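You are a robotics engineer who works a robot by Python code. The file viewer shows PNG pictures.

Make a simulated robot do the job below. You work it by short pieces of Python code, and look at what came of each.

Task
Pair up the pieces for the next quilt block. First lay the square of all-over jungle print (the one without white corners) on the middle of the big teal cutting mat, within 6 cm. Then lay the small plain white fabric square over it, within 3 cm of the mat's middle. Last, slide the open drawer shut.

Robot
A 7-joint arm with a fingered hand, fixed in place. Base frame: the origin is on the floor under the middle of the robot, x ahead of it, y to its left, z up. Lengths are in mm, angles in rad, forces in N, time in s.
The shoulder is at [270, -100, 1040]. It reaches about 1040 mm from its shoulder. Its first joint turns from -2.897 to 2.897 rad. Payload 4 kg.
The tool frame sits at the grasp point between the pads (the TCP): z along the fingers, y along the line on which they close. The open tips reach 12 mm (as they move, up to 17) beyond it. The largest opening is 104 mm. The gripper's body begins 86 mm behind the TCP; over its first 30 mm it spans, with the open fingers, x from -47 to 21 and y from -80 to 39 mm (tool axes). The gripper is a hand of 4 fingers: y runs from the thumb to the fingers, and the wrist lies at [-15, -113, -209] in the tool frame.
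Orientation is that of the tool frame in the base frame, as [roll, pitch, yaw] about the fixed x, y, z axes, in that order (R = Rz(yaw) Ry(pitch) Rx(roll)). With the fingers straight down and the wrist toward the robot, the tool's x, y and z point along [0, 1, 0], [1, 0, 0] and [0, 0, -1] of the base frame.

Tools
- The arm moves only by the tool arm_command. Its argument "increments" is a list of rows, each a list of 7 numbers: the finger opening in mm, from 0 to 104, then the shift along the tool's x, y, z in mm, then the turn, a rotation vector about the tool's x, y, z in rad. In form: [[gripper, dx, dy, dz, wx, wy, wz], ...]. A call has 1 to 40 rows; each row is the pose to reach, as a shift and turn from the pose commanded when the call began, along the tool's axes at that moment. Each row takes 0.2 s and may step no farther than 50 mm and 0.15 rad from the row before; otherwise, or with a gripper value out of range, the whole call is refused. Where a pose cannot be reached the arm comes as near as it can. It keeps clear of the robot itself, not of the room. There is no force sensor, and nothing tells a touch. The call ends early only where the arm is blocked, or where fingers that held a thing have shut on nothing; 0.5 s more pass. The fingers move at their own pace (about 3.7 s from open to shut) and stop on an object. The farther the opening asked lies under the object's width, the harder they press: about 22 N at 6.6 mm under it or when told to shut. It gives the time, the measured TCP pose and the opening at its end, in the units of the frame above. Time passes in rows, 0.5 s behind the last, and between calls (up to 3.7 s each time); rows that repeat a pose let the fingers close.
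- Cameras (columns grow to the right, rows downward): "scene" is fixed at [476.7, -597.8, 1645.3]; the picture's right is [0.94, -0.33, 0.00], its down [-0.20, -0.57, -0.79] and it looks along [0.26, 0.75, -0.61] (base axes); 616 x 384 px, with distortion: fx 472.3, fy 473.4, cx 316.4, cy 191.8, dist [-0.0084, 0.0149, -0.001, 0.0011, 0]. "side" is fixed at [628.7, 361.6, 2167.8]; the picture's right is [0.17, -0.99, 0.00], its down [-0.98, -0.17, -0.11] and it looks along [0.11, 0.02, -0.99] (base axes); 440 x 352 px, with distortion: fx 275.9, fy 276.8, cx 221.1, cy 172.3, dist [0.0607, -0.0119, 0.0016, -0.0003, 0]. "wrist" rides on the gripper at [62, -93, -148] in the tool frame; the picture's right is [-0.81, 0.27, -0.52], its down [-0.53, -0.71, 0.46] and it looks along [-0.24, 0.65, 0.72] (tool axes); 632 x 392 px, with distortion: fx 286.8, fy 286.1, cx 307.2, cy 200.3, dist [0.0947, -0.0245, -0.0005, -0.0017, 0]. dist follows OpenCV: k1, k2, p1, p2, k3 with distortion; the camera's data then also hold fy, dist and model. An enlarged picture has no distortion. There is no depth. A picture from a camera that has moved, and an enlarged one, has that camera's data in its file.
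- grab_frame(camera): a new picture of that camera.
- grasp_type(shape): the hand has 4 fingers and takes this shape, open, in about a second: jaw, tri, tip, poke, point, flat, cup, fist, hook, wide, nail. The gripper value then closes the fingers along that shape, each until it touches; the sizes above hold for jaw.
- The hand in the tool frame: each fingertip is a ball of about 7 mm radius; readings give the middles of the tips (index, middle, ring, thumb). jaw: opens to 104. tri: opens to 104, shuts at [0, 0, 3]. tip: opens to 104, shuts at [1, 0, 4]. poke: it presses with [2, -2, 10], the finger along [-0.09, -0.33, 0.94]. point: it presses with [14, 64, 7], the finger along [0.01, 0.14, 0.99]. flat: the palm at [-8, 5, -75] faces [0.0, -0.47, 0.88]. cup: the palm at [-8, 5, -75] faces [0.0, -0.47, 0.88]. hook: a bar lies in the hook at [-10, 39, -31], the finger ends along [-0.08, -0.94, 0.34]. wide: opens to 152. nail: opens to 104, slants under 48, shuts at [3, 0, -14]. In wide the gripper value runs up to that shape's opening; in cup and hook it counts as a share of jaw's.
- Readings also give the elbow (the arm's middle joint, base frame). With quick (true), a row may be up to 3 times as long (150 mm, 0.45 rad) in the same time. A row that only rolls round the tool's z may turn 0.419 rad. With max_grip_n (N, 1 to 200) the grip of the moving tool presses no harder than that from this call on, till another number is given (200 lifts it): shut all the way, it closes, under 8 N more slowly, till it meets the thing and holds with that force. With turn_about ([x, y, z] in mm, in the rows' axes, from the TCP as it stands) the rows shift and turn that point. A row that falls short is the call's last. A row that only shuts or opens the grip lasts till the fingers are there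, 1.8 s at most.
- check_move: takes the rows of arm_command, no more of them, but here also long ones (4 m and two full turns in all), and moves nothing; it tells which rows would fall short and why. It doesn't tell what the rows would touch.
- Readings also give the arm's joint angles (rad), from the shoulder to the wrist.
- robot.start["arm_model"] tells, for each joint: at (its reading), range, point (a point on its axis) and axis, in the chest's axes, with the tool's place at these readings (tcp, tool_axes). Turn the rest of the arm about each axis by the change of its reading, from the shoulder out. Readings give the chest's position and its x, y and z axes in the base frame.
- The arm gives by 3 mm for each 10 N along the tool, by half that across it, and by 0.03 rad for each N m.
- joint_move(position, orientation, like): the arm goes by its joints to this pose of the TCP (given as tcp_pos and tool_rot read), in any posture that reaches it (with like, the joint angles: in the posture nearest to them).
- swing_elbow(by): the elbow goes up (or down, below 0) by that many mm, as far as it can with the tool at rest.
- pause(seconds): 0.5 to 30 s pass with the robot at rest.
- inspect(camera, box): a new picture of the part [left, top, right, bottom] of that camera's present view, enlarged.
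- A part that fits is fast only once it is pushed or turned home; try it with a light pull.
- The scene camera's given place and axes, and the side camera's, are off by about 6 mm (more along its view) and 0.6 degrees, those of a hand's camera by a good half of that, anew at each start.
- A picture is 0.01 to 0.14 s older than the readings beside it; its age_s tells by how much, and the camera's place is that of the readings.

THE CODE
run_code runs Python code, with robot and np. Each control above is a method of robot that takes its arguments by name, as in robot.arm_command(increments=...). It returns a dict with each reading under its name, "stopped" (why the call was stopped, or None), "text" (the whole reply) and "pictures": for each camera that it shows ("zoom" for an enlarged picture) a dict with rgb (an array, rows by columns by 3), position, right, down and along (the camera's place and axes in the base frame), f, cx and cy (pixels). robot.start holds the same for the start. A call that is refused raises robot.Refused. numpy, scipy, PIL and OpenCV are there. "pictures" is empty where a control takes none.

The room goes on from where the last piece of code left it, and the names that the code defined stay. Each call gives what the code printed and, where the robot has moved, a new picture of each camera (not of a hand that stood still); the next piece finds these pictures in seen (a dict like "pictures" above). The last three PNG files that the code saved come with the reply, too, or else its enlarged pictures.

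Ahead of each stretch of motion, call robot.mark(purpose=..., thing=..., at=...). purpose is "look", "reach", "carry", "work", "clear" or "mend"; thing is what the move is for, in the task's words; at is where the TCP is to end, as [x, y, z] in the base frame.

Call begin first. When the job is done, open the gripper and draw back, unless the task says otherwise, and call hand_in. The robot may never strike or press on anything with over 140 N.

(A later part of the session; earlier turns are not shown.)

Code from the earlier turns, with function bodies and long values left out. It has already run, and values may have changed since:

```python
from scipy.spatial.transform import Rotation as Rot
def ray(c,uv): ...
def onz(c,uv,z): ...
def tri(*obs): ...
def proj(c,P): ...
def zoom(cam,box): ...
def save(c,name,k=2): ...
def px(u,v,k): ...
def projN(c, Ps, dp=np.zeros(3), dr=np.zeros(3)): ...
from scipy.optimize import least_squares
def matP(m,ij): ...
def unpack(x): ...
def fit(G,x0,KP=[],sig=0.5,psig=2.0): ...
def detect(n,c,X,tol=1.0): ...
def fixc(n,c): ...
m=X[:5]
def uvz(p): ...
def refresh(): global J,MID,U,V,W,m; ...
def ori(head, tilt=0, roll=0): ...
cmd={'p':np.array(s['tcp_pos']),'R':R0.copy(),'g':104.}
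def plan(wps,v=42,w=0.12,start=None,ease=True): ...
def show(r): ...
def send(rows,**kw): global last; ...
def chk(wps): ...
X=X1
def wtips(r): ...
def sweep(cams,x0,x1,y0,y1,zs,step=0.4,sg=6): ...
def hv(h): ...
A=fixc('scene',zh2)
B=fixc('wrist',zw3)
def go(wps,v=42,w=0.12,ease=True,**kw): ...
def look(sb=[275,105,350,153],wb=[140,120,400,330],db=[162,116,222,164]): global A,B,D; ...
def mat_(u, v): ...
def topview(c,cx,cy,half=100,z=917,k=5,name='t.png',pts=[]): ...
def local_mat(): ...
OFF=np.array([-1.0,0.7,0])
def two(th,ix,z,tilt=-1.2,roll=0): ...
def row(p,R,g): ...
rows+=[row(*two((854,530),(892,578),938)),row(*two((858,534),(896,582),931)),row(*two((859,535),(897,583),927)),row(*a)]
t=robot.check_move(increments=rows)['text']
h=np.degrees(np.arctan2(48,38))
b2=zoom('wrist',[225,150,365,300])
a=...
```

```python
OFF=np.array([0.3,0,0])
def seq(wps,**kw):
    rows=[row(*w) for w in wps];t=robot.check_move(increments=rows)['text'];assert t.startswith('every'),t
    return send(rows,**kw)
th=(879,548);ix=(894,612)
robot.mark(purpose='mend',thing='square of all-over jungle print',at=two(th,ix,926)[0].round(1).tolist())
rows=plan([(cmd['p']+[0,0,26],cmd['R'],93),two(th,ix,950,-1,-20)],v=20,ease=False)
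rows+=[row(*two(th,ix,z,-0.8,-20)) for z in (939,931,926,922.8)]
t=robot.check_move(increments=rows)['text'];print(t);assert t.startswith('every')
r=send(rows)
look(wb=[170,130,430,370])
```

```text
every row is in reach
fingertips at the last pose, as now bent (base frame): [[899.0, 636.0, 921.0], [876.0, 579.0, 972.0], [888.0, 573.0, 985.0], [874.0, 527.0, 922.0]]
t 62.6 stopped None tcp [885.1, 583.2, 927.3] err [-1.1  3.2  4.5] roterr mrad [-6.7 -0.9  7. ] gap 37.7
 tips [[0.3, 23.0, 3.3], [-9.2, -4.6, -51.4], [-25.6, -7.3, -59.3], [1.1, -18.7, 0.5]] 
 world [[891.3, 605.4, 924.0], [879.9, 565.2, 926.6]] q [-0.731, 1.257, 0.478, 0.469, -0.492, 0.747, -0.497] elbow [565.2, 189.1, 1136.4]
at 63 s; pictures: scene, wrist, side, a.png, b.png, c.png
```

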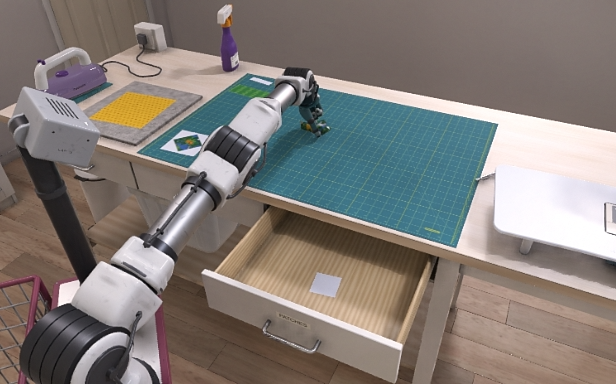

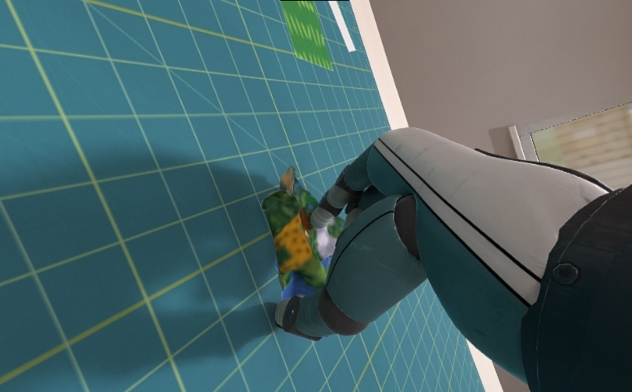

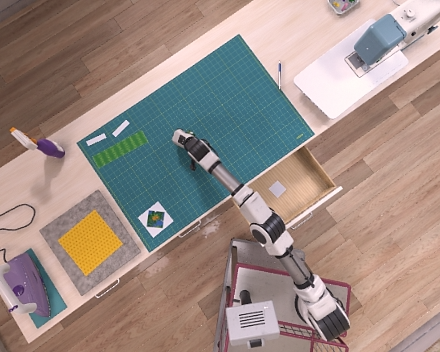

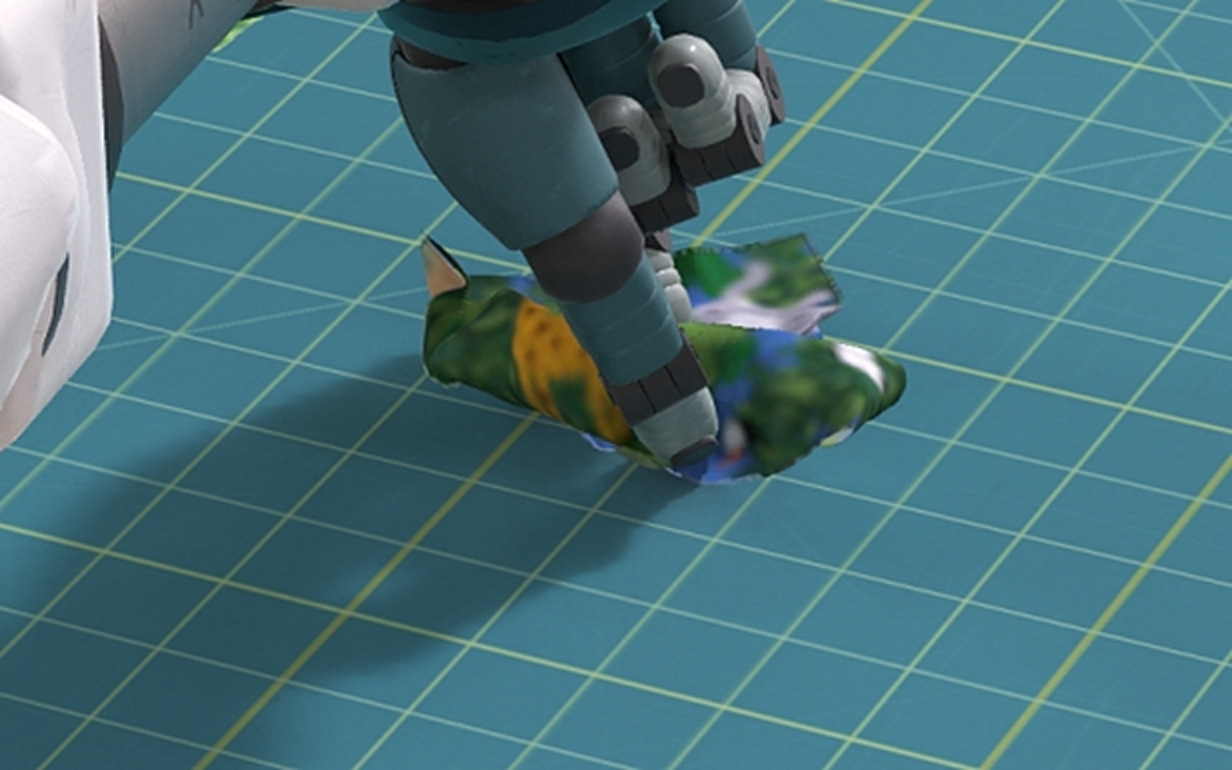

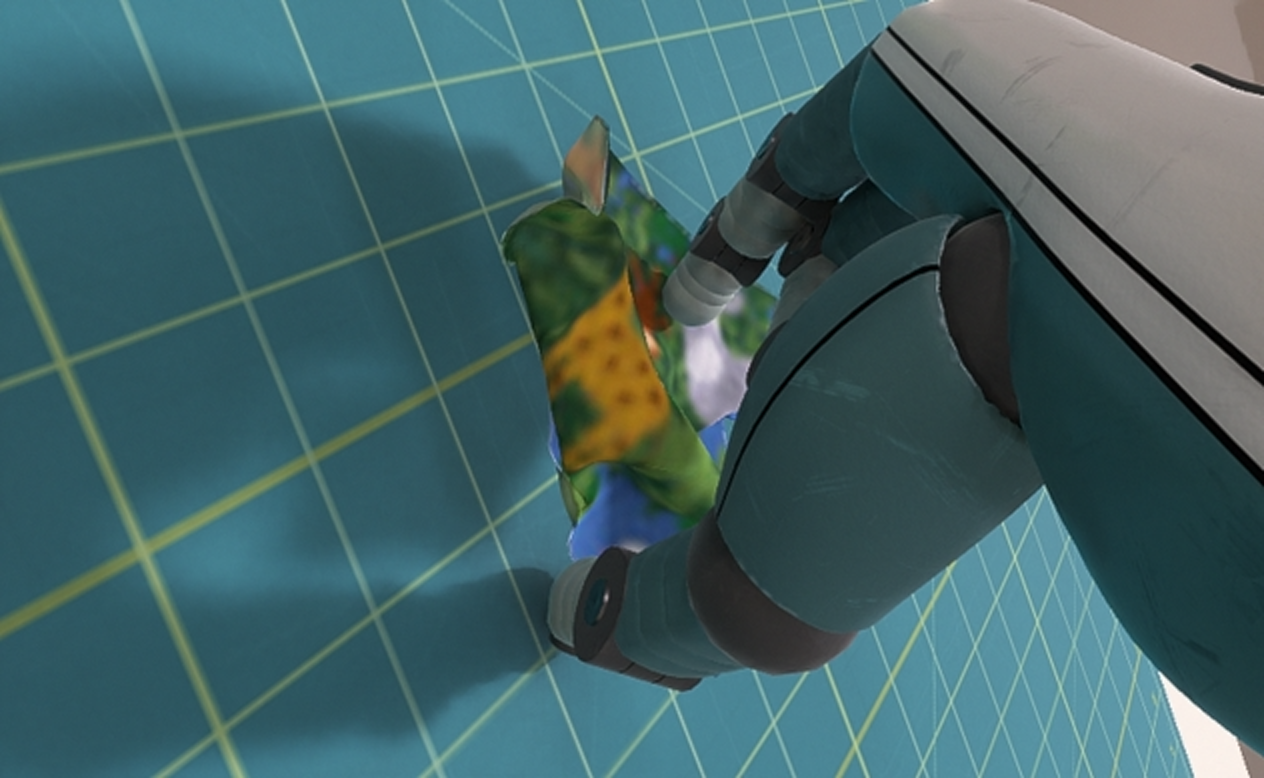

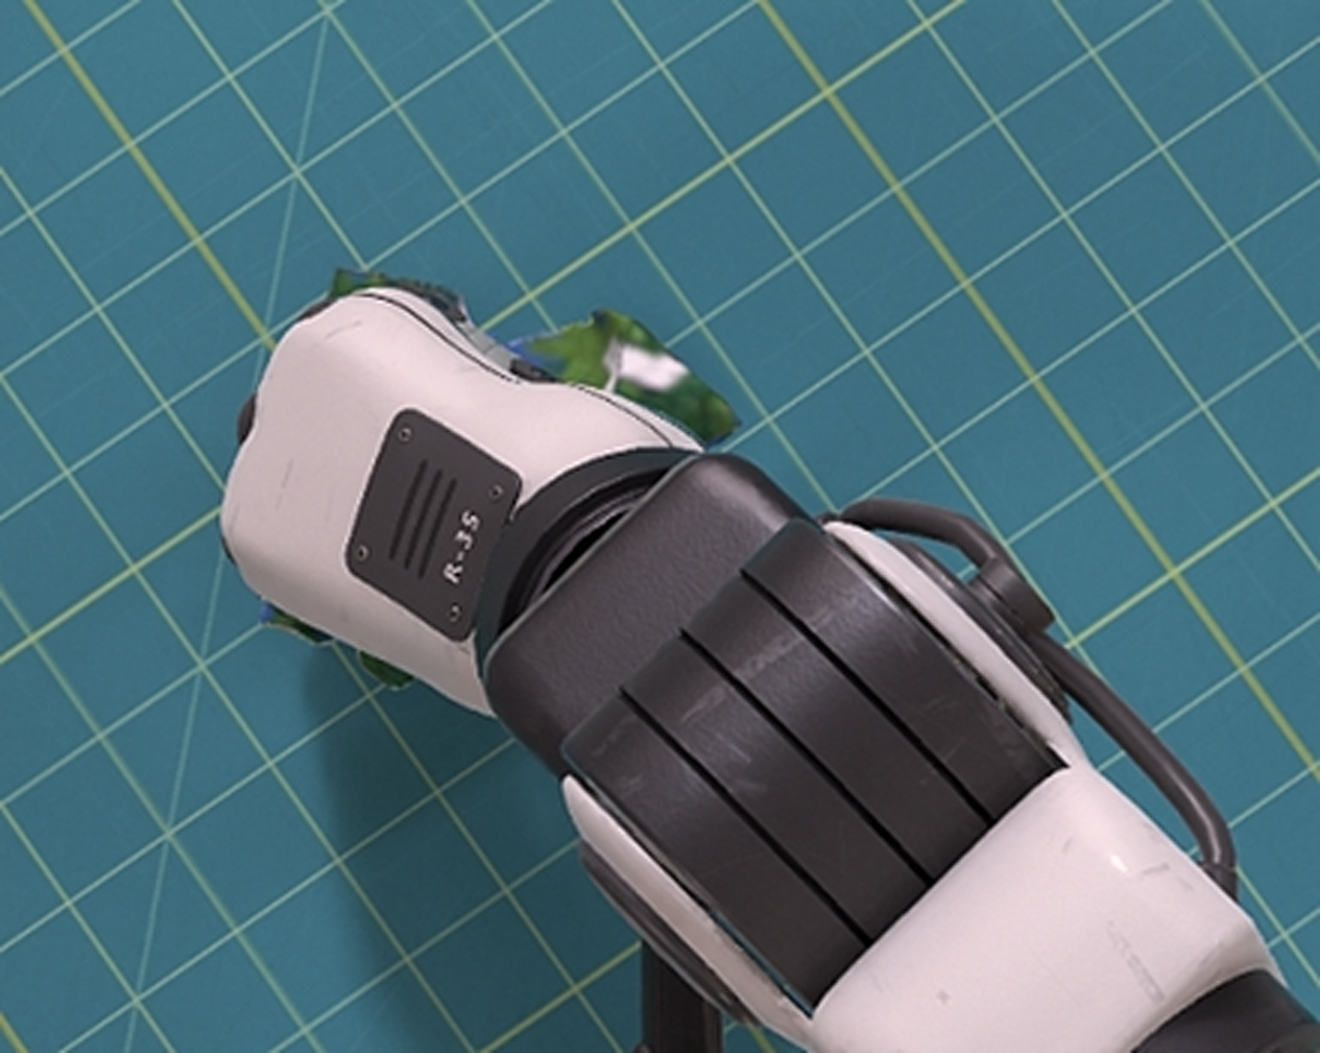

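```python
print(onz(B,px(695,295,2),923.5),onz(B,px(582,600,2),924),onz(A,px(685,440,2),924))
th2=(868,522);ix2=(904,604)
robot.mark(purpose='mend',thing='square of all-over jungle print',at=two(th2,ix2,926)[0].round(1).tolist())
r=go([two(th2,ix2,922.3,-0.2,-14)],v=8,ease=False)
look(wb=[170,130,430,370])
```

```text
[897.5 614.5 923.5] [877.9 545.9 924. ] [882.9 557.  924. ]
t 64.9 stopped None tcp [886.4, 563.4, 926.6] err [0.7 0.4 4.3] roterr mrad [-2.8  0.3  0.8] gap 78.5
 tips [[0.0, 46.7, 3.2], [-8.7, -4.2, -46.9], [-24.6, -6.9, -55.5], [1.8, -51.9, 1.6]] 
 world [[905.9, 605.8, 923.5], [864.3, 516.4, 924.6]] q [-0.71, 1.197, 0.414, 0.581, -0.476, 0.724, -0.258] elbow [570.4, 179.6, 1162.2]
at 65 s; pictures: scene, wrist, side, a.png, b.png, c.png
```

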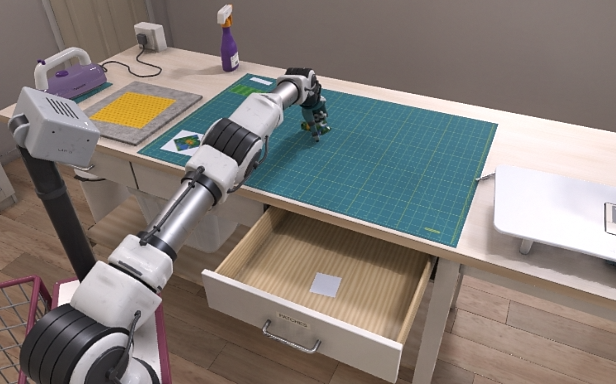

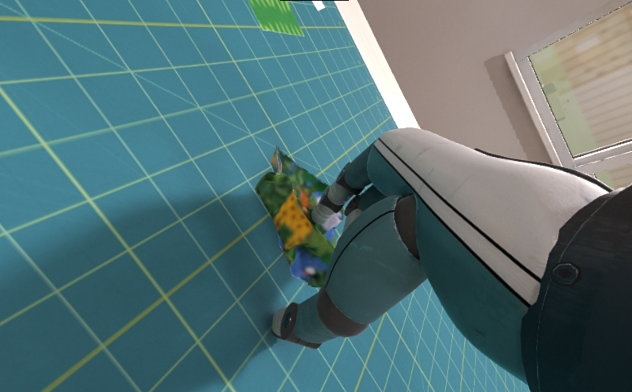

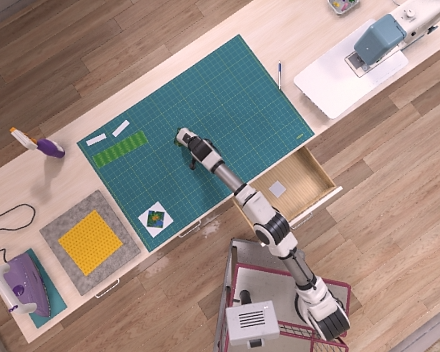

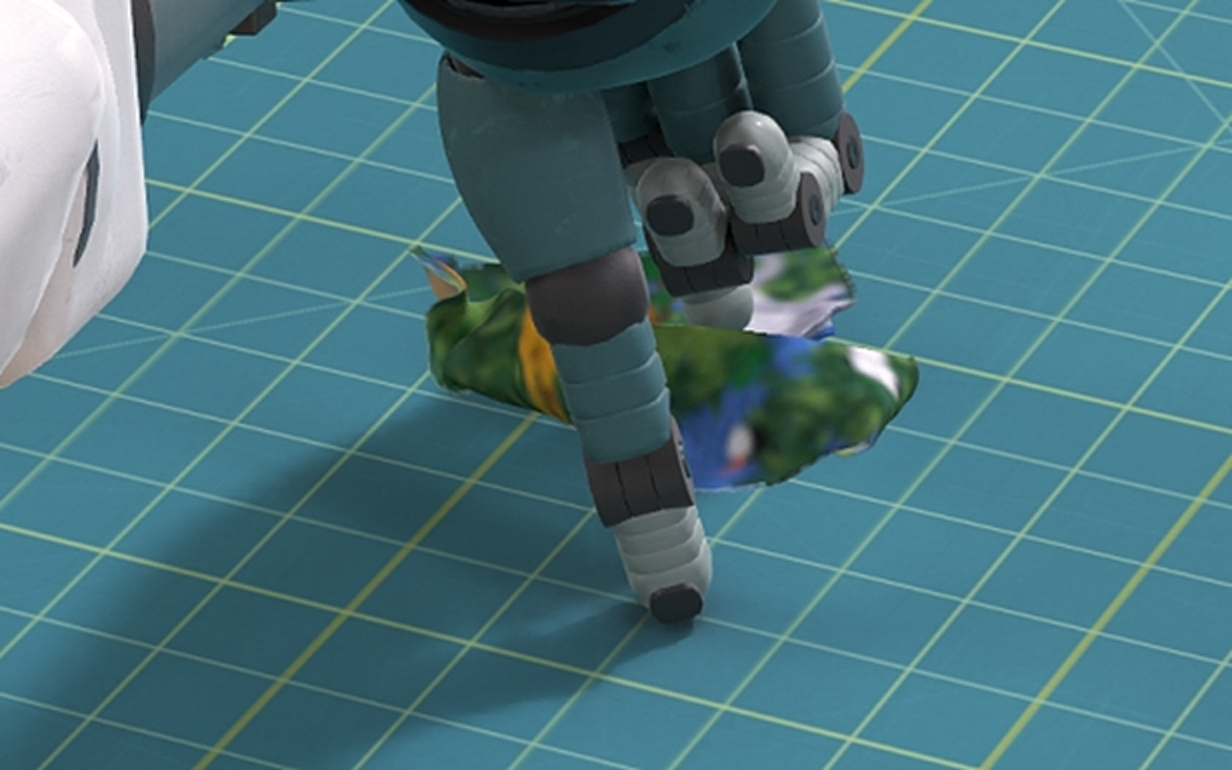

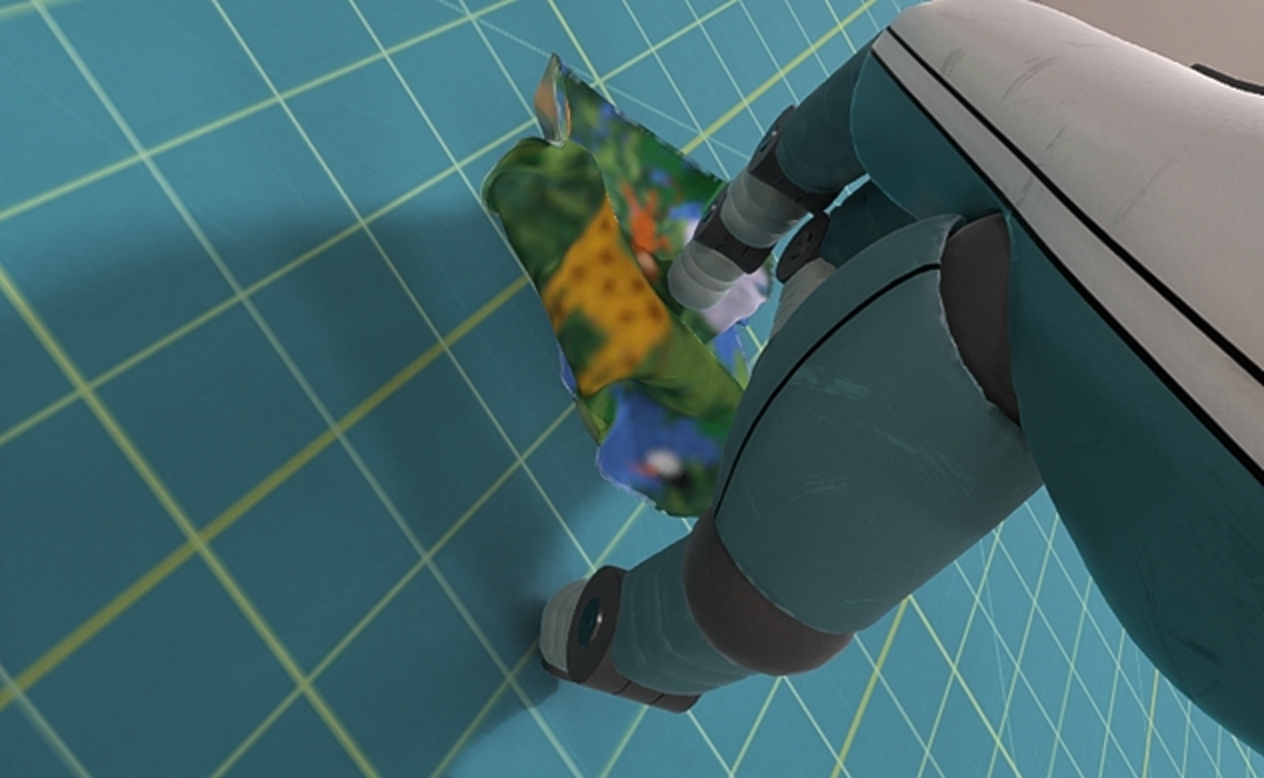

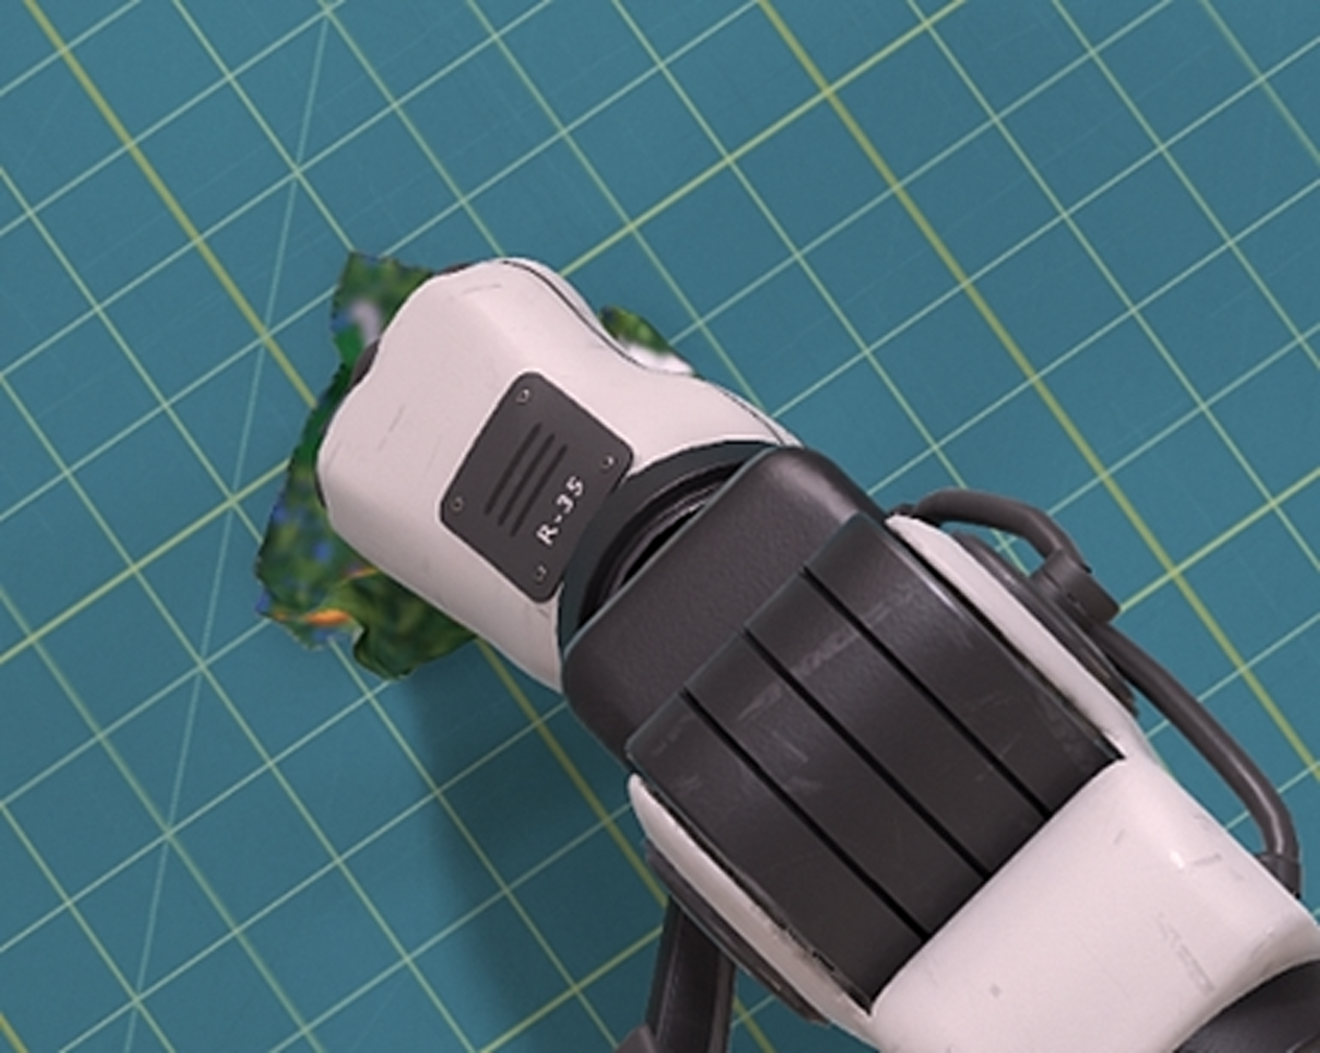

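```python
print('toucan2',*tri((A,px(739,440,2)),(B,px(664,462,2))),'edge',*tri((A,px(755,488,2)),(B,px(660,510,2))))
def ixpose(ix,zc,h,gap,tilt,roll=0):
    R=ori(h,tilt,roll);return (np.r_[ix,zc]-R@np.array([0,gap/2+6.7,3.5]),R,gap)
def thpose(th,zc,h,gap,tilt,roll=0):
    R=ori(h,tilt,roll);return (np.r_[th,zc]-R@np.array([0,-gap/2-7.5,3.2]),R,gap)
robot.mark(purpose='mend',thing='square of all-over jungle print',at=ixpose((885,558),923,55,50,-4)[0].round(1).tolist())
r=go([(cmd['p']+[0,0,28],cmd['R'],cmd['g']),ixpose((885,558),952,55,50,-4)],v=20)
look(wb=[170,130,430,370])
```

```text
toucan2 [893.3 555.8 922.7] [0.1, 0.1] edge [894.  546.7 918.6] [1.6, 1.6]
t 67.3 stopped None tcp [865.1, 532.2, 958.6] err [-1.9 -0.1  0.9] roterr mrad [ 3.8 -0.2 -3.3] gap 45.4
 tips [[0.8, 27.9, 4.3], [-8.9, -3.7, -48.1], [-25.3, -6.6, -55.7], [1.7, -30.5, 1.9]] 
 world [[880.1, 555.2, 952.3], [846.3, 508.1, 958.9]] q [-0.637, 1.122, 0.489, 0.644, -0.415, 0.864, -0.045] elbow [577.7, 150.8, 1190.4]
at 67 s; pictures: scene, wrist, side, a.png, b.png, c.png
```

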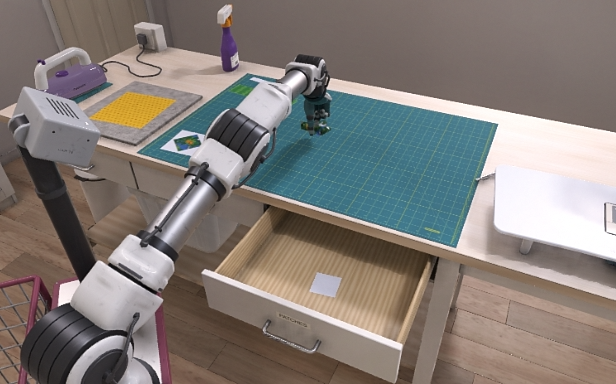

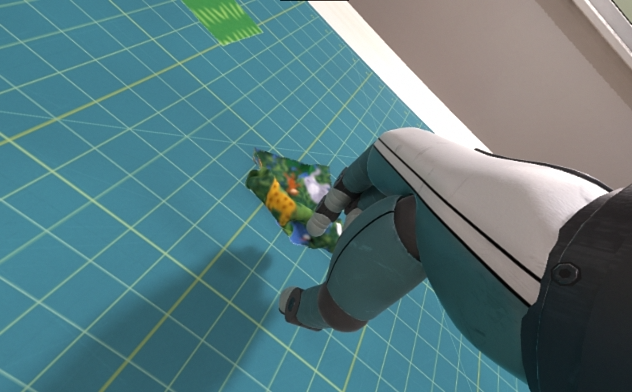

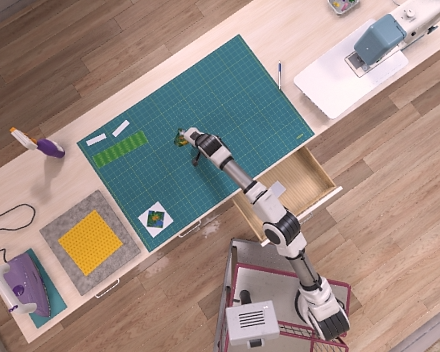

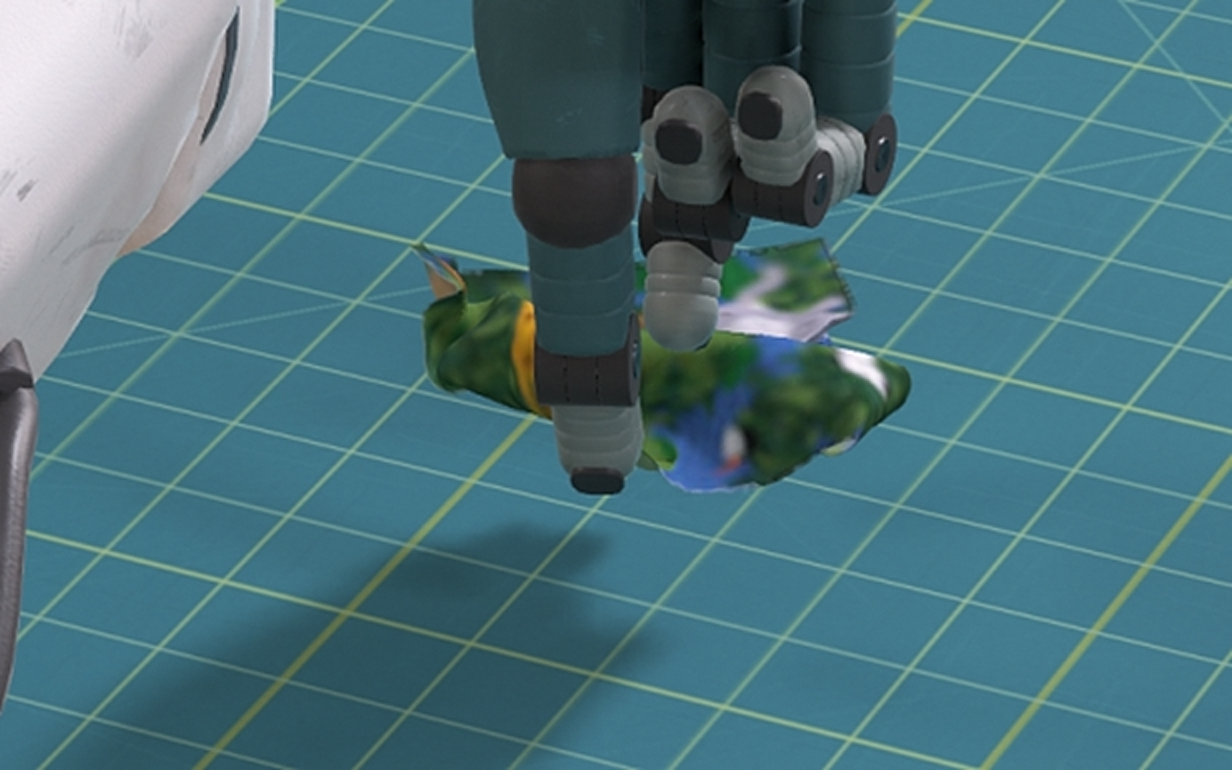

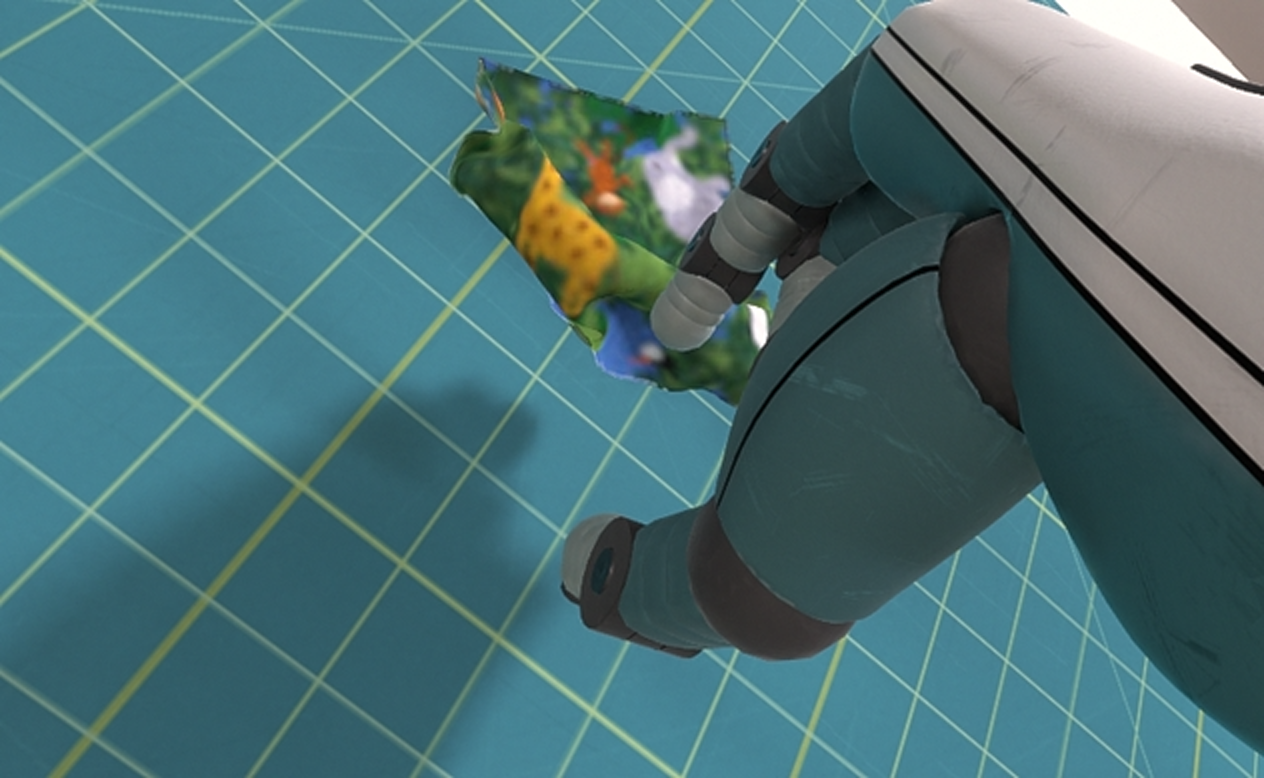

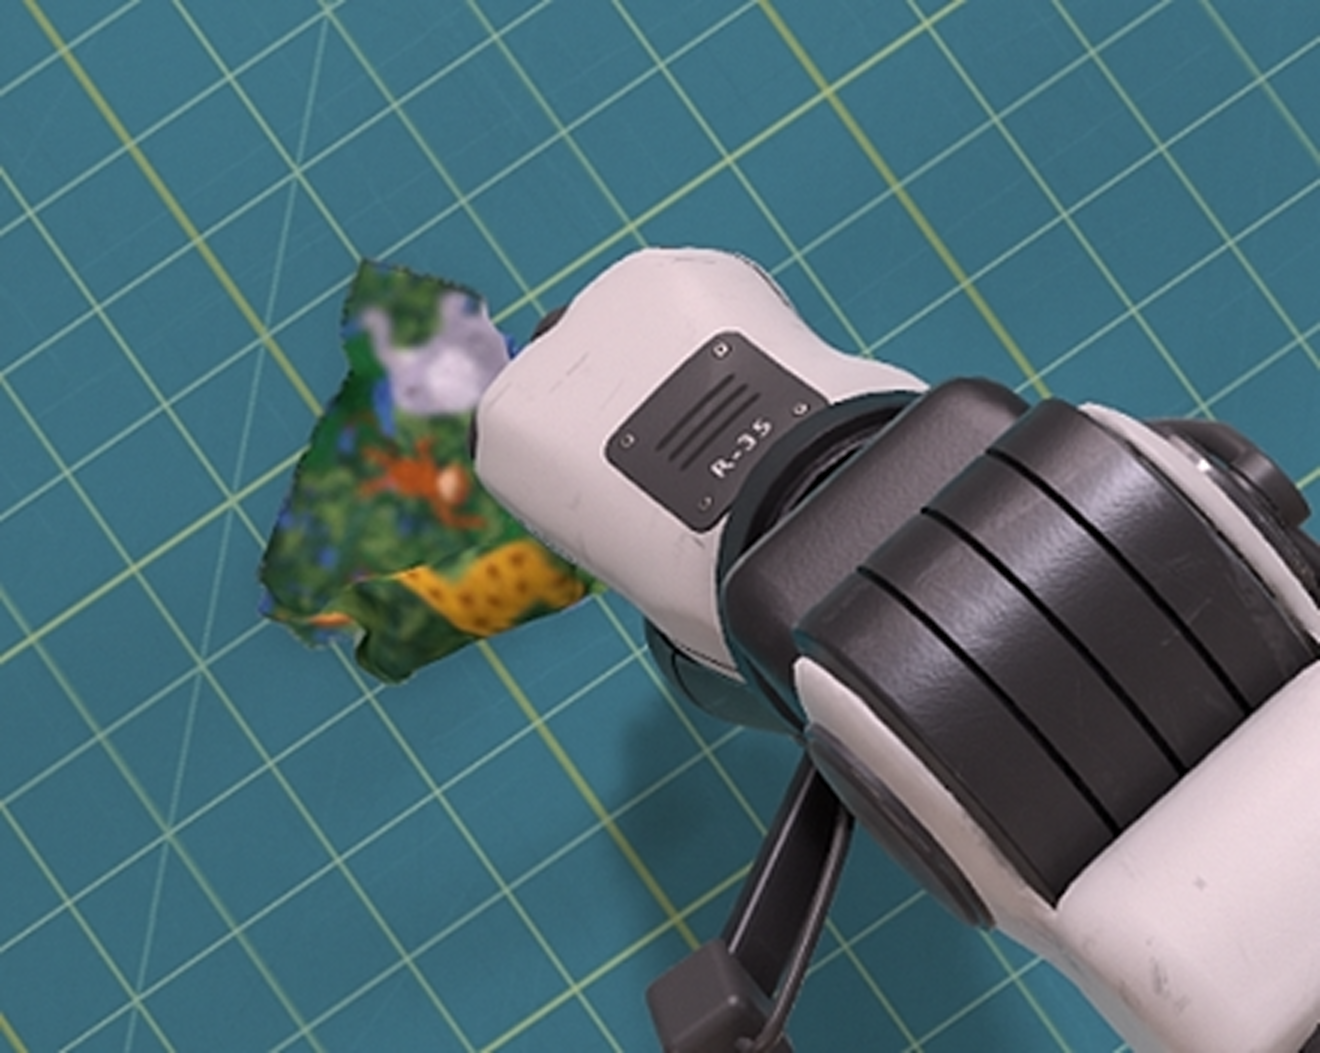

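```python
hh=55
r=seq([ixpose((891,561),943,hh,50,-4),ixpose((894,562),933,hh,50,-4),ixpose((894,562),925,hh,50,-4),ixpose((894,562),920.5,hh,50,-4),ixpose((893.5,561),920,hh,50,-4)]+[ixpose((893-2.6*k,560-5.2*k),920,hh,50,-4) for k in (0.5,1.5,3,4.5,6,7.5,9,10)])
look(sb=[275,115,350,163],wb=[170,130,430,370],db=[165,122,225,170])
```

```text
t 70.4 stopped None tcp [846.9, 484.1, 930.3] err [-2.1  1.8  4.6] roterr mrad [-9.2  0.   0.7] gap 49.1
 tips [[-1.1, 30.2, 3.7], [-9.6, -3.7, -47.2], [-25.3, -6.6, -55.7], [0.3, -34.0, 3.4]] 
 world [[865.0, 508.0, 924.8], [827.1, 456.3, 929.0]] q [-0.531, 0.972, 0.466, 1.054, -0.414, 0.614, 0.005] elbow [578.8, 101.3, 1249.7]
at 70 s; pictures: scene, wrist, side, a.png, b.png, c.png
```

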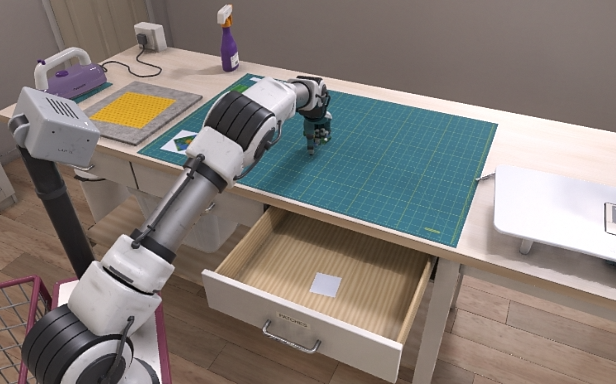

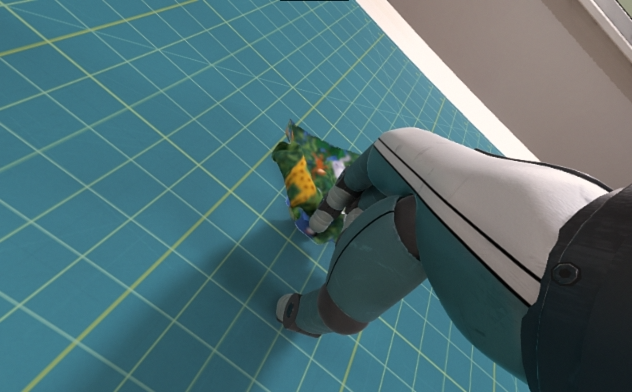

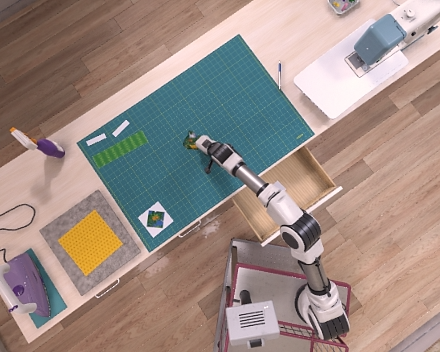

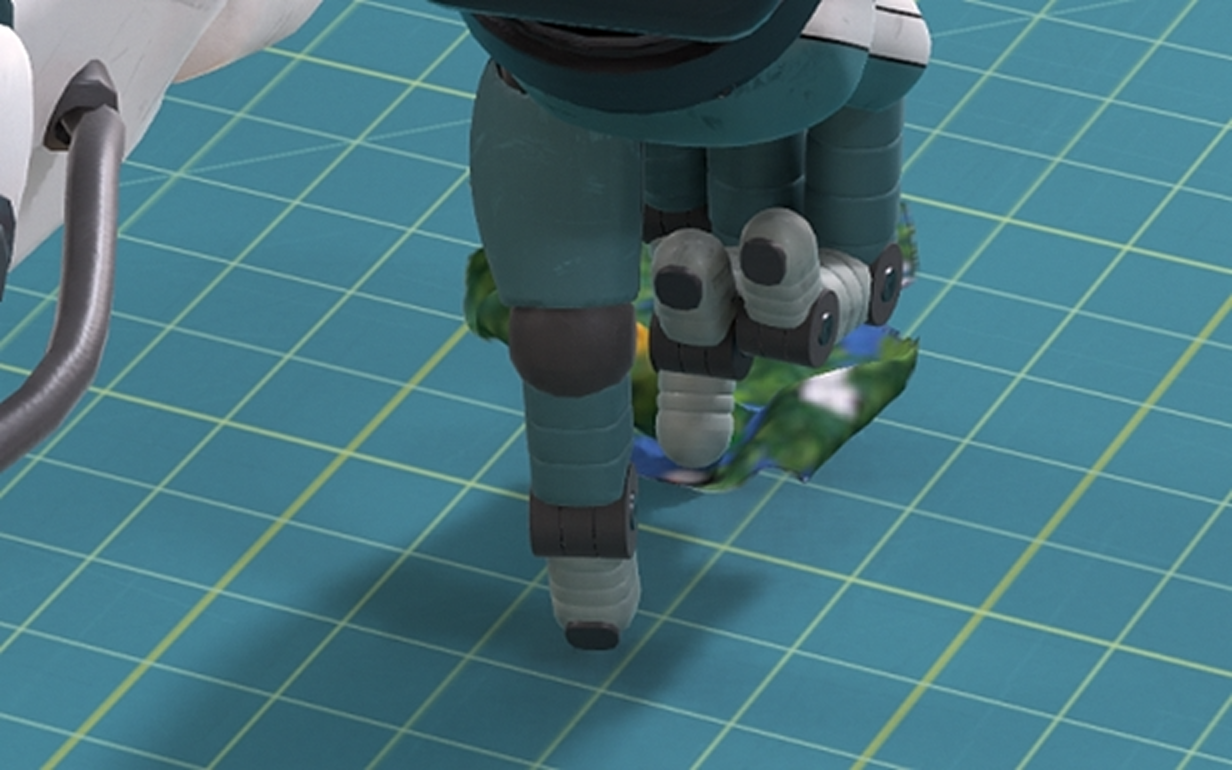

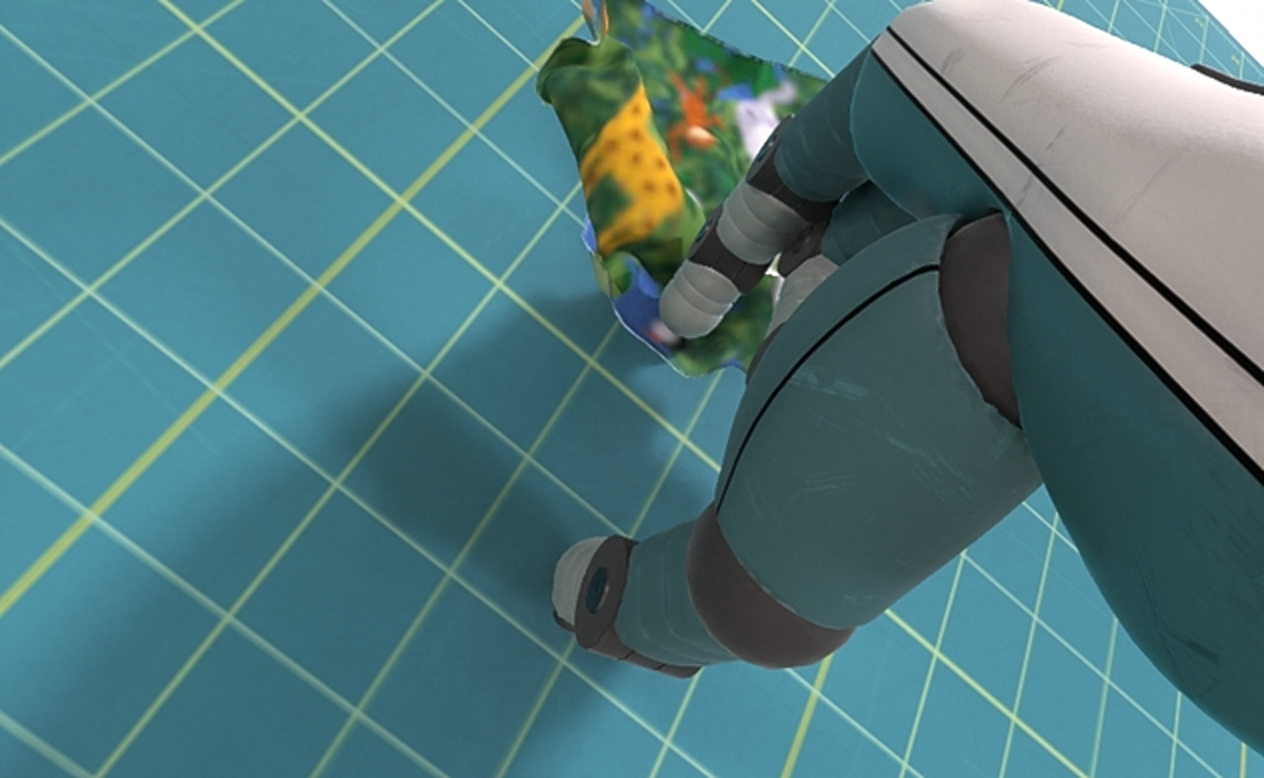

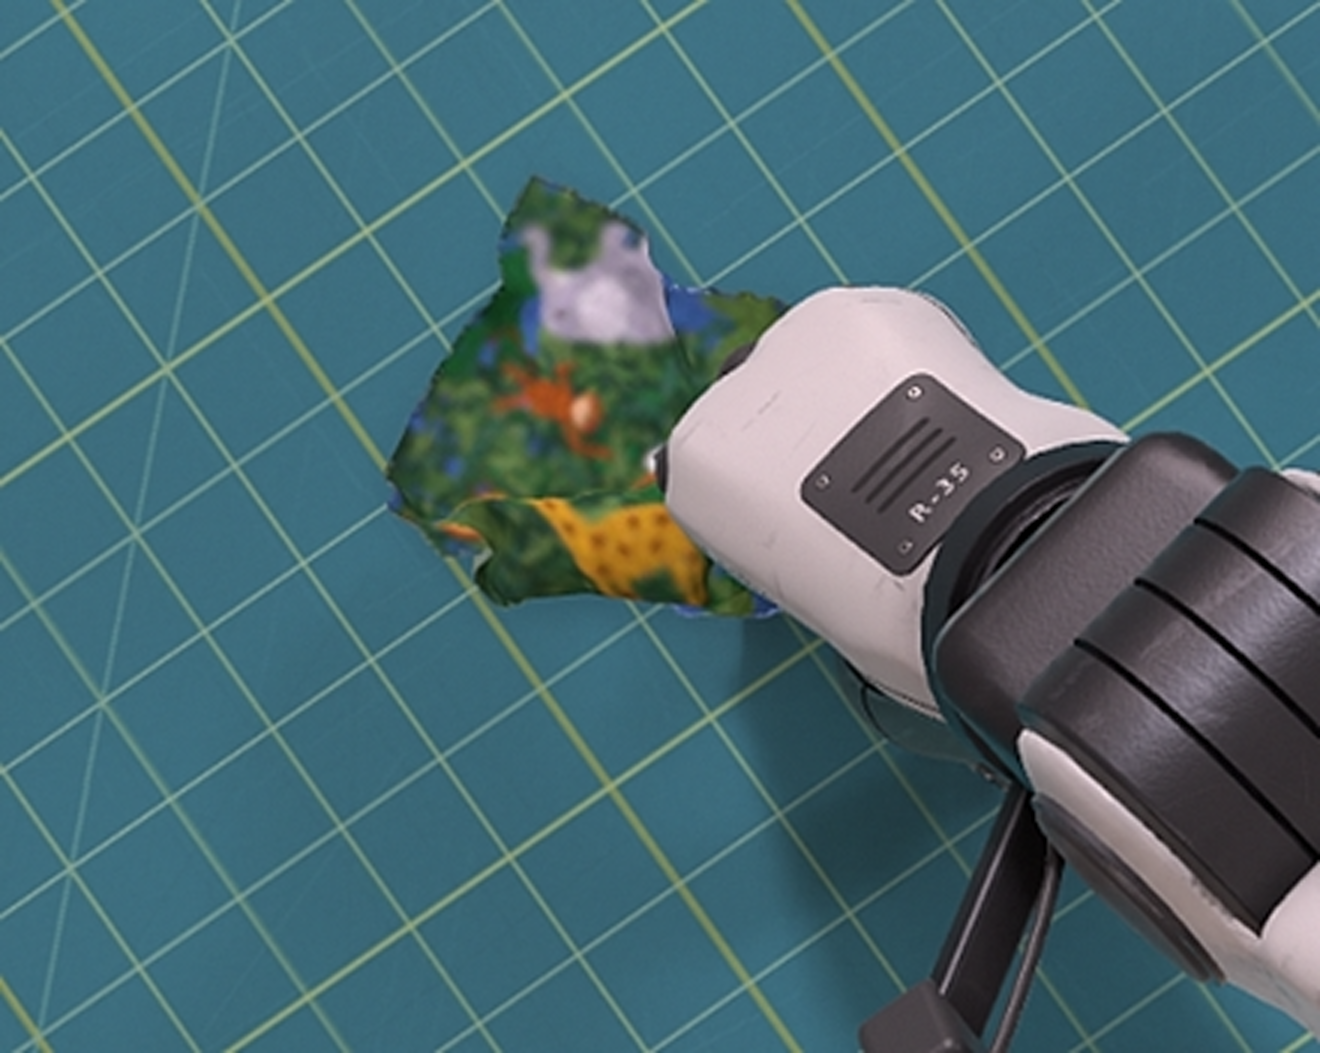

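```python
wp=[ixpose((867-1.2*k,508-3.2*k),920,hh,50,-4) for k in (1.5,4,6.5,9,10)]+[ixpose((855,476),z,hh,50,-4) for z in (930,946)]
wp+=[ixpose((861,488),956,hh,50,-3),ixpose((873,512),958,hh,50,-2),ixpose((884,536),957,hh,50,-1.5),ixpose((888,545),955,hh,50,-1.2)]
r=seq(wp)
look(sb=[280,118,355,166],wb=[170,130,430,370],db=[170,126,230,174])
```

```text
t 73.2 stopped None tcp [868.1, 518.4, 958.4] err [-1.8 -0.7 -0.8] roterr mrad [ 6.6 -1.  -1.2] gap 49.6
 tips [[-0.4, 31.5, 4.1], [-9.6, -3.7, -47.2], [-25.3, -6.6, -55.7], [0.3, -34.0, 3.4]] 
 world [[886.4, 543.9, 953.4], [848.3, 490.6, 955.9]] q [-0.59, 1.052, 0.473, 0.81, -0.4, 0.731, -0.038] elbow [581.5, 129.9, 1218.8]
at 73 s; pictures: scene, wrist, side, a.png, b.png, c.png
```

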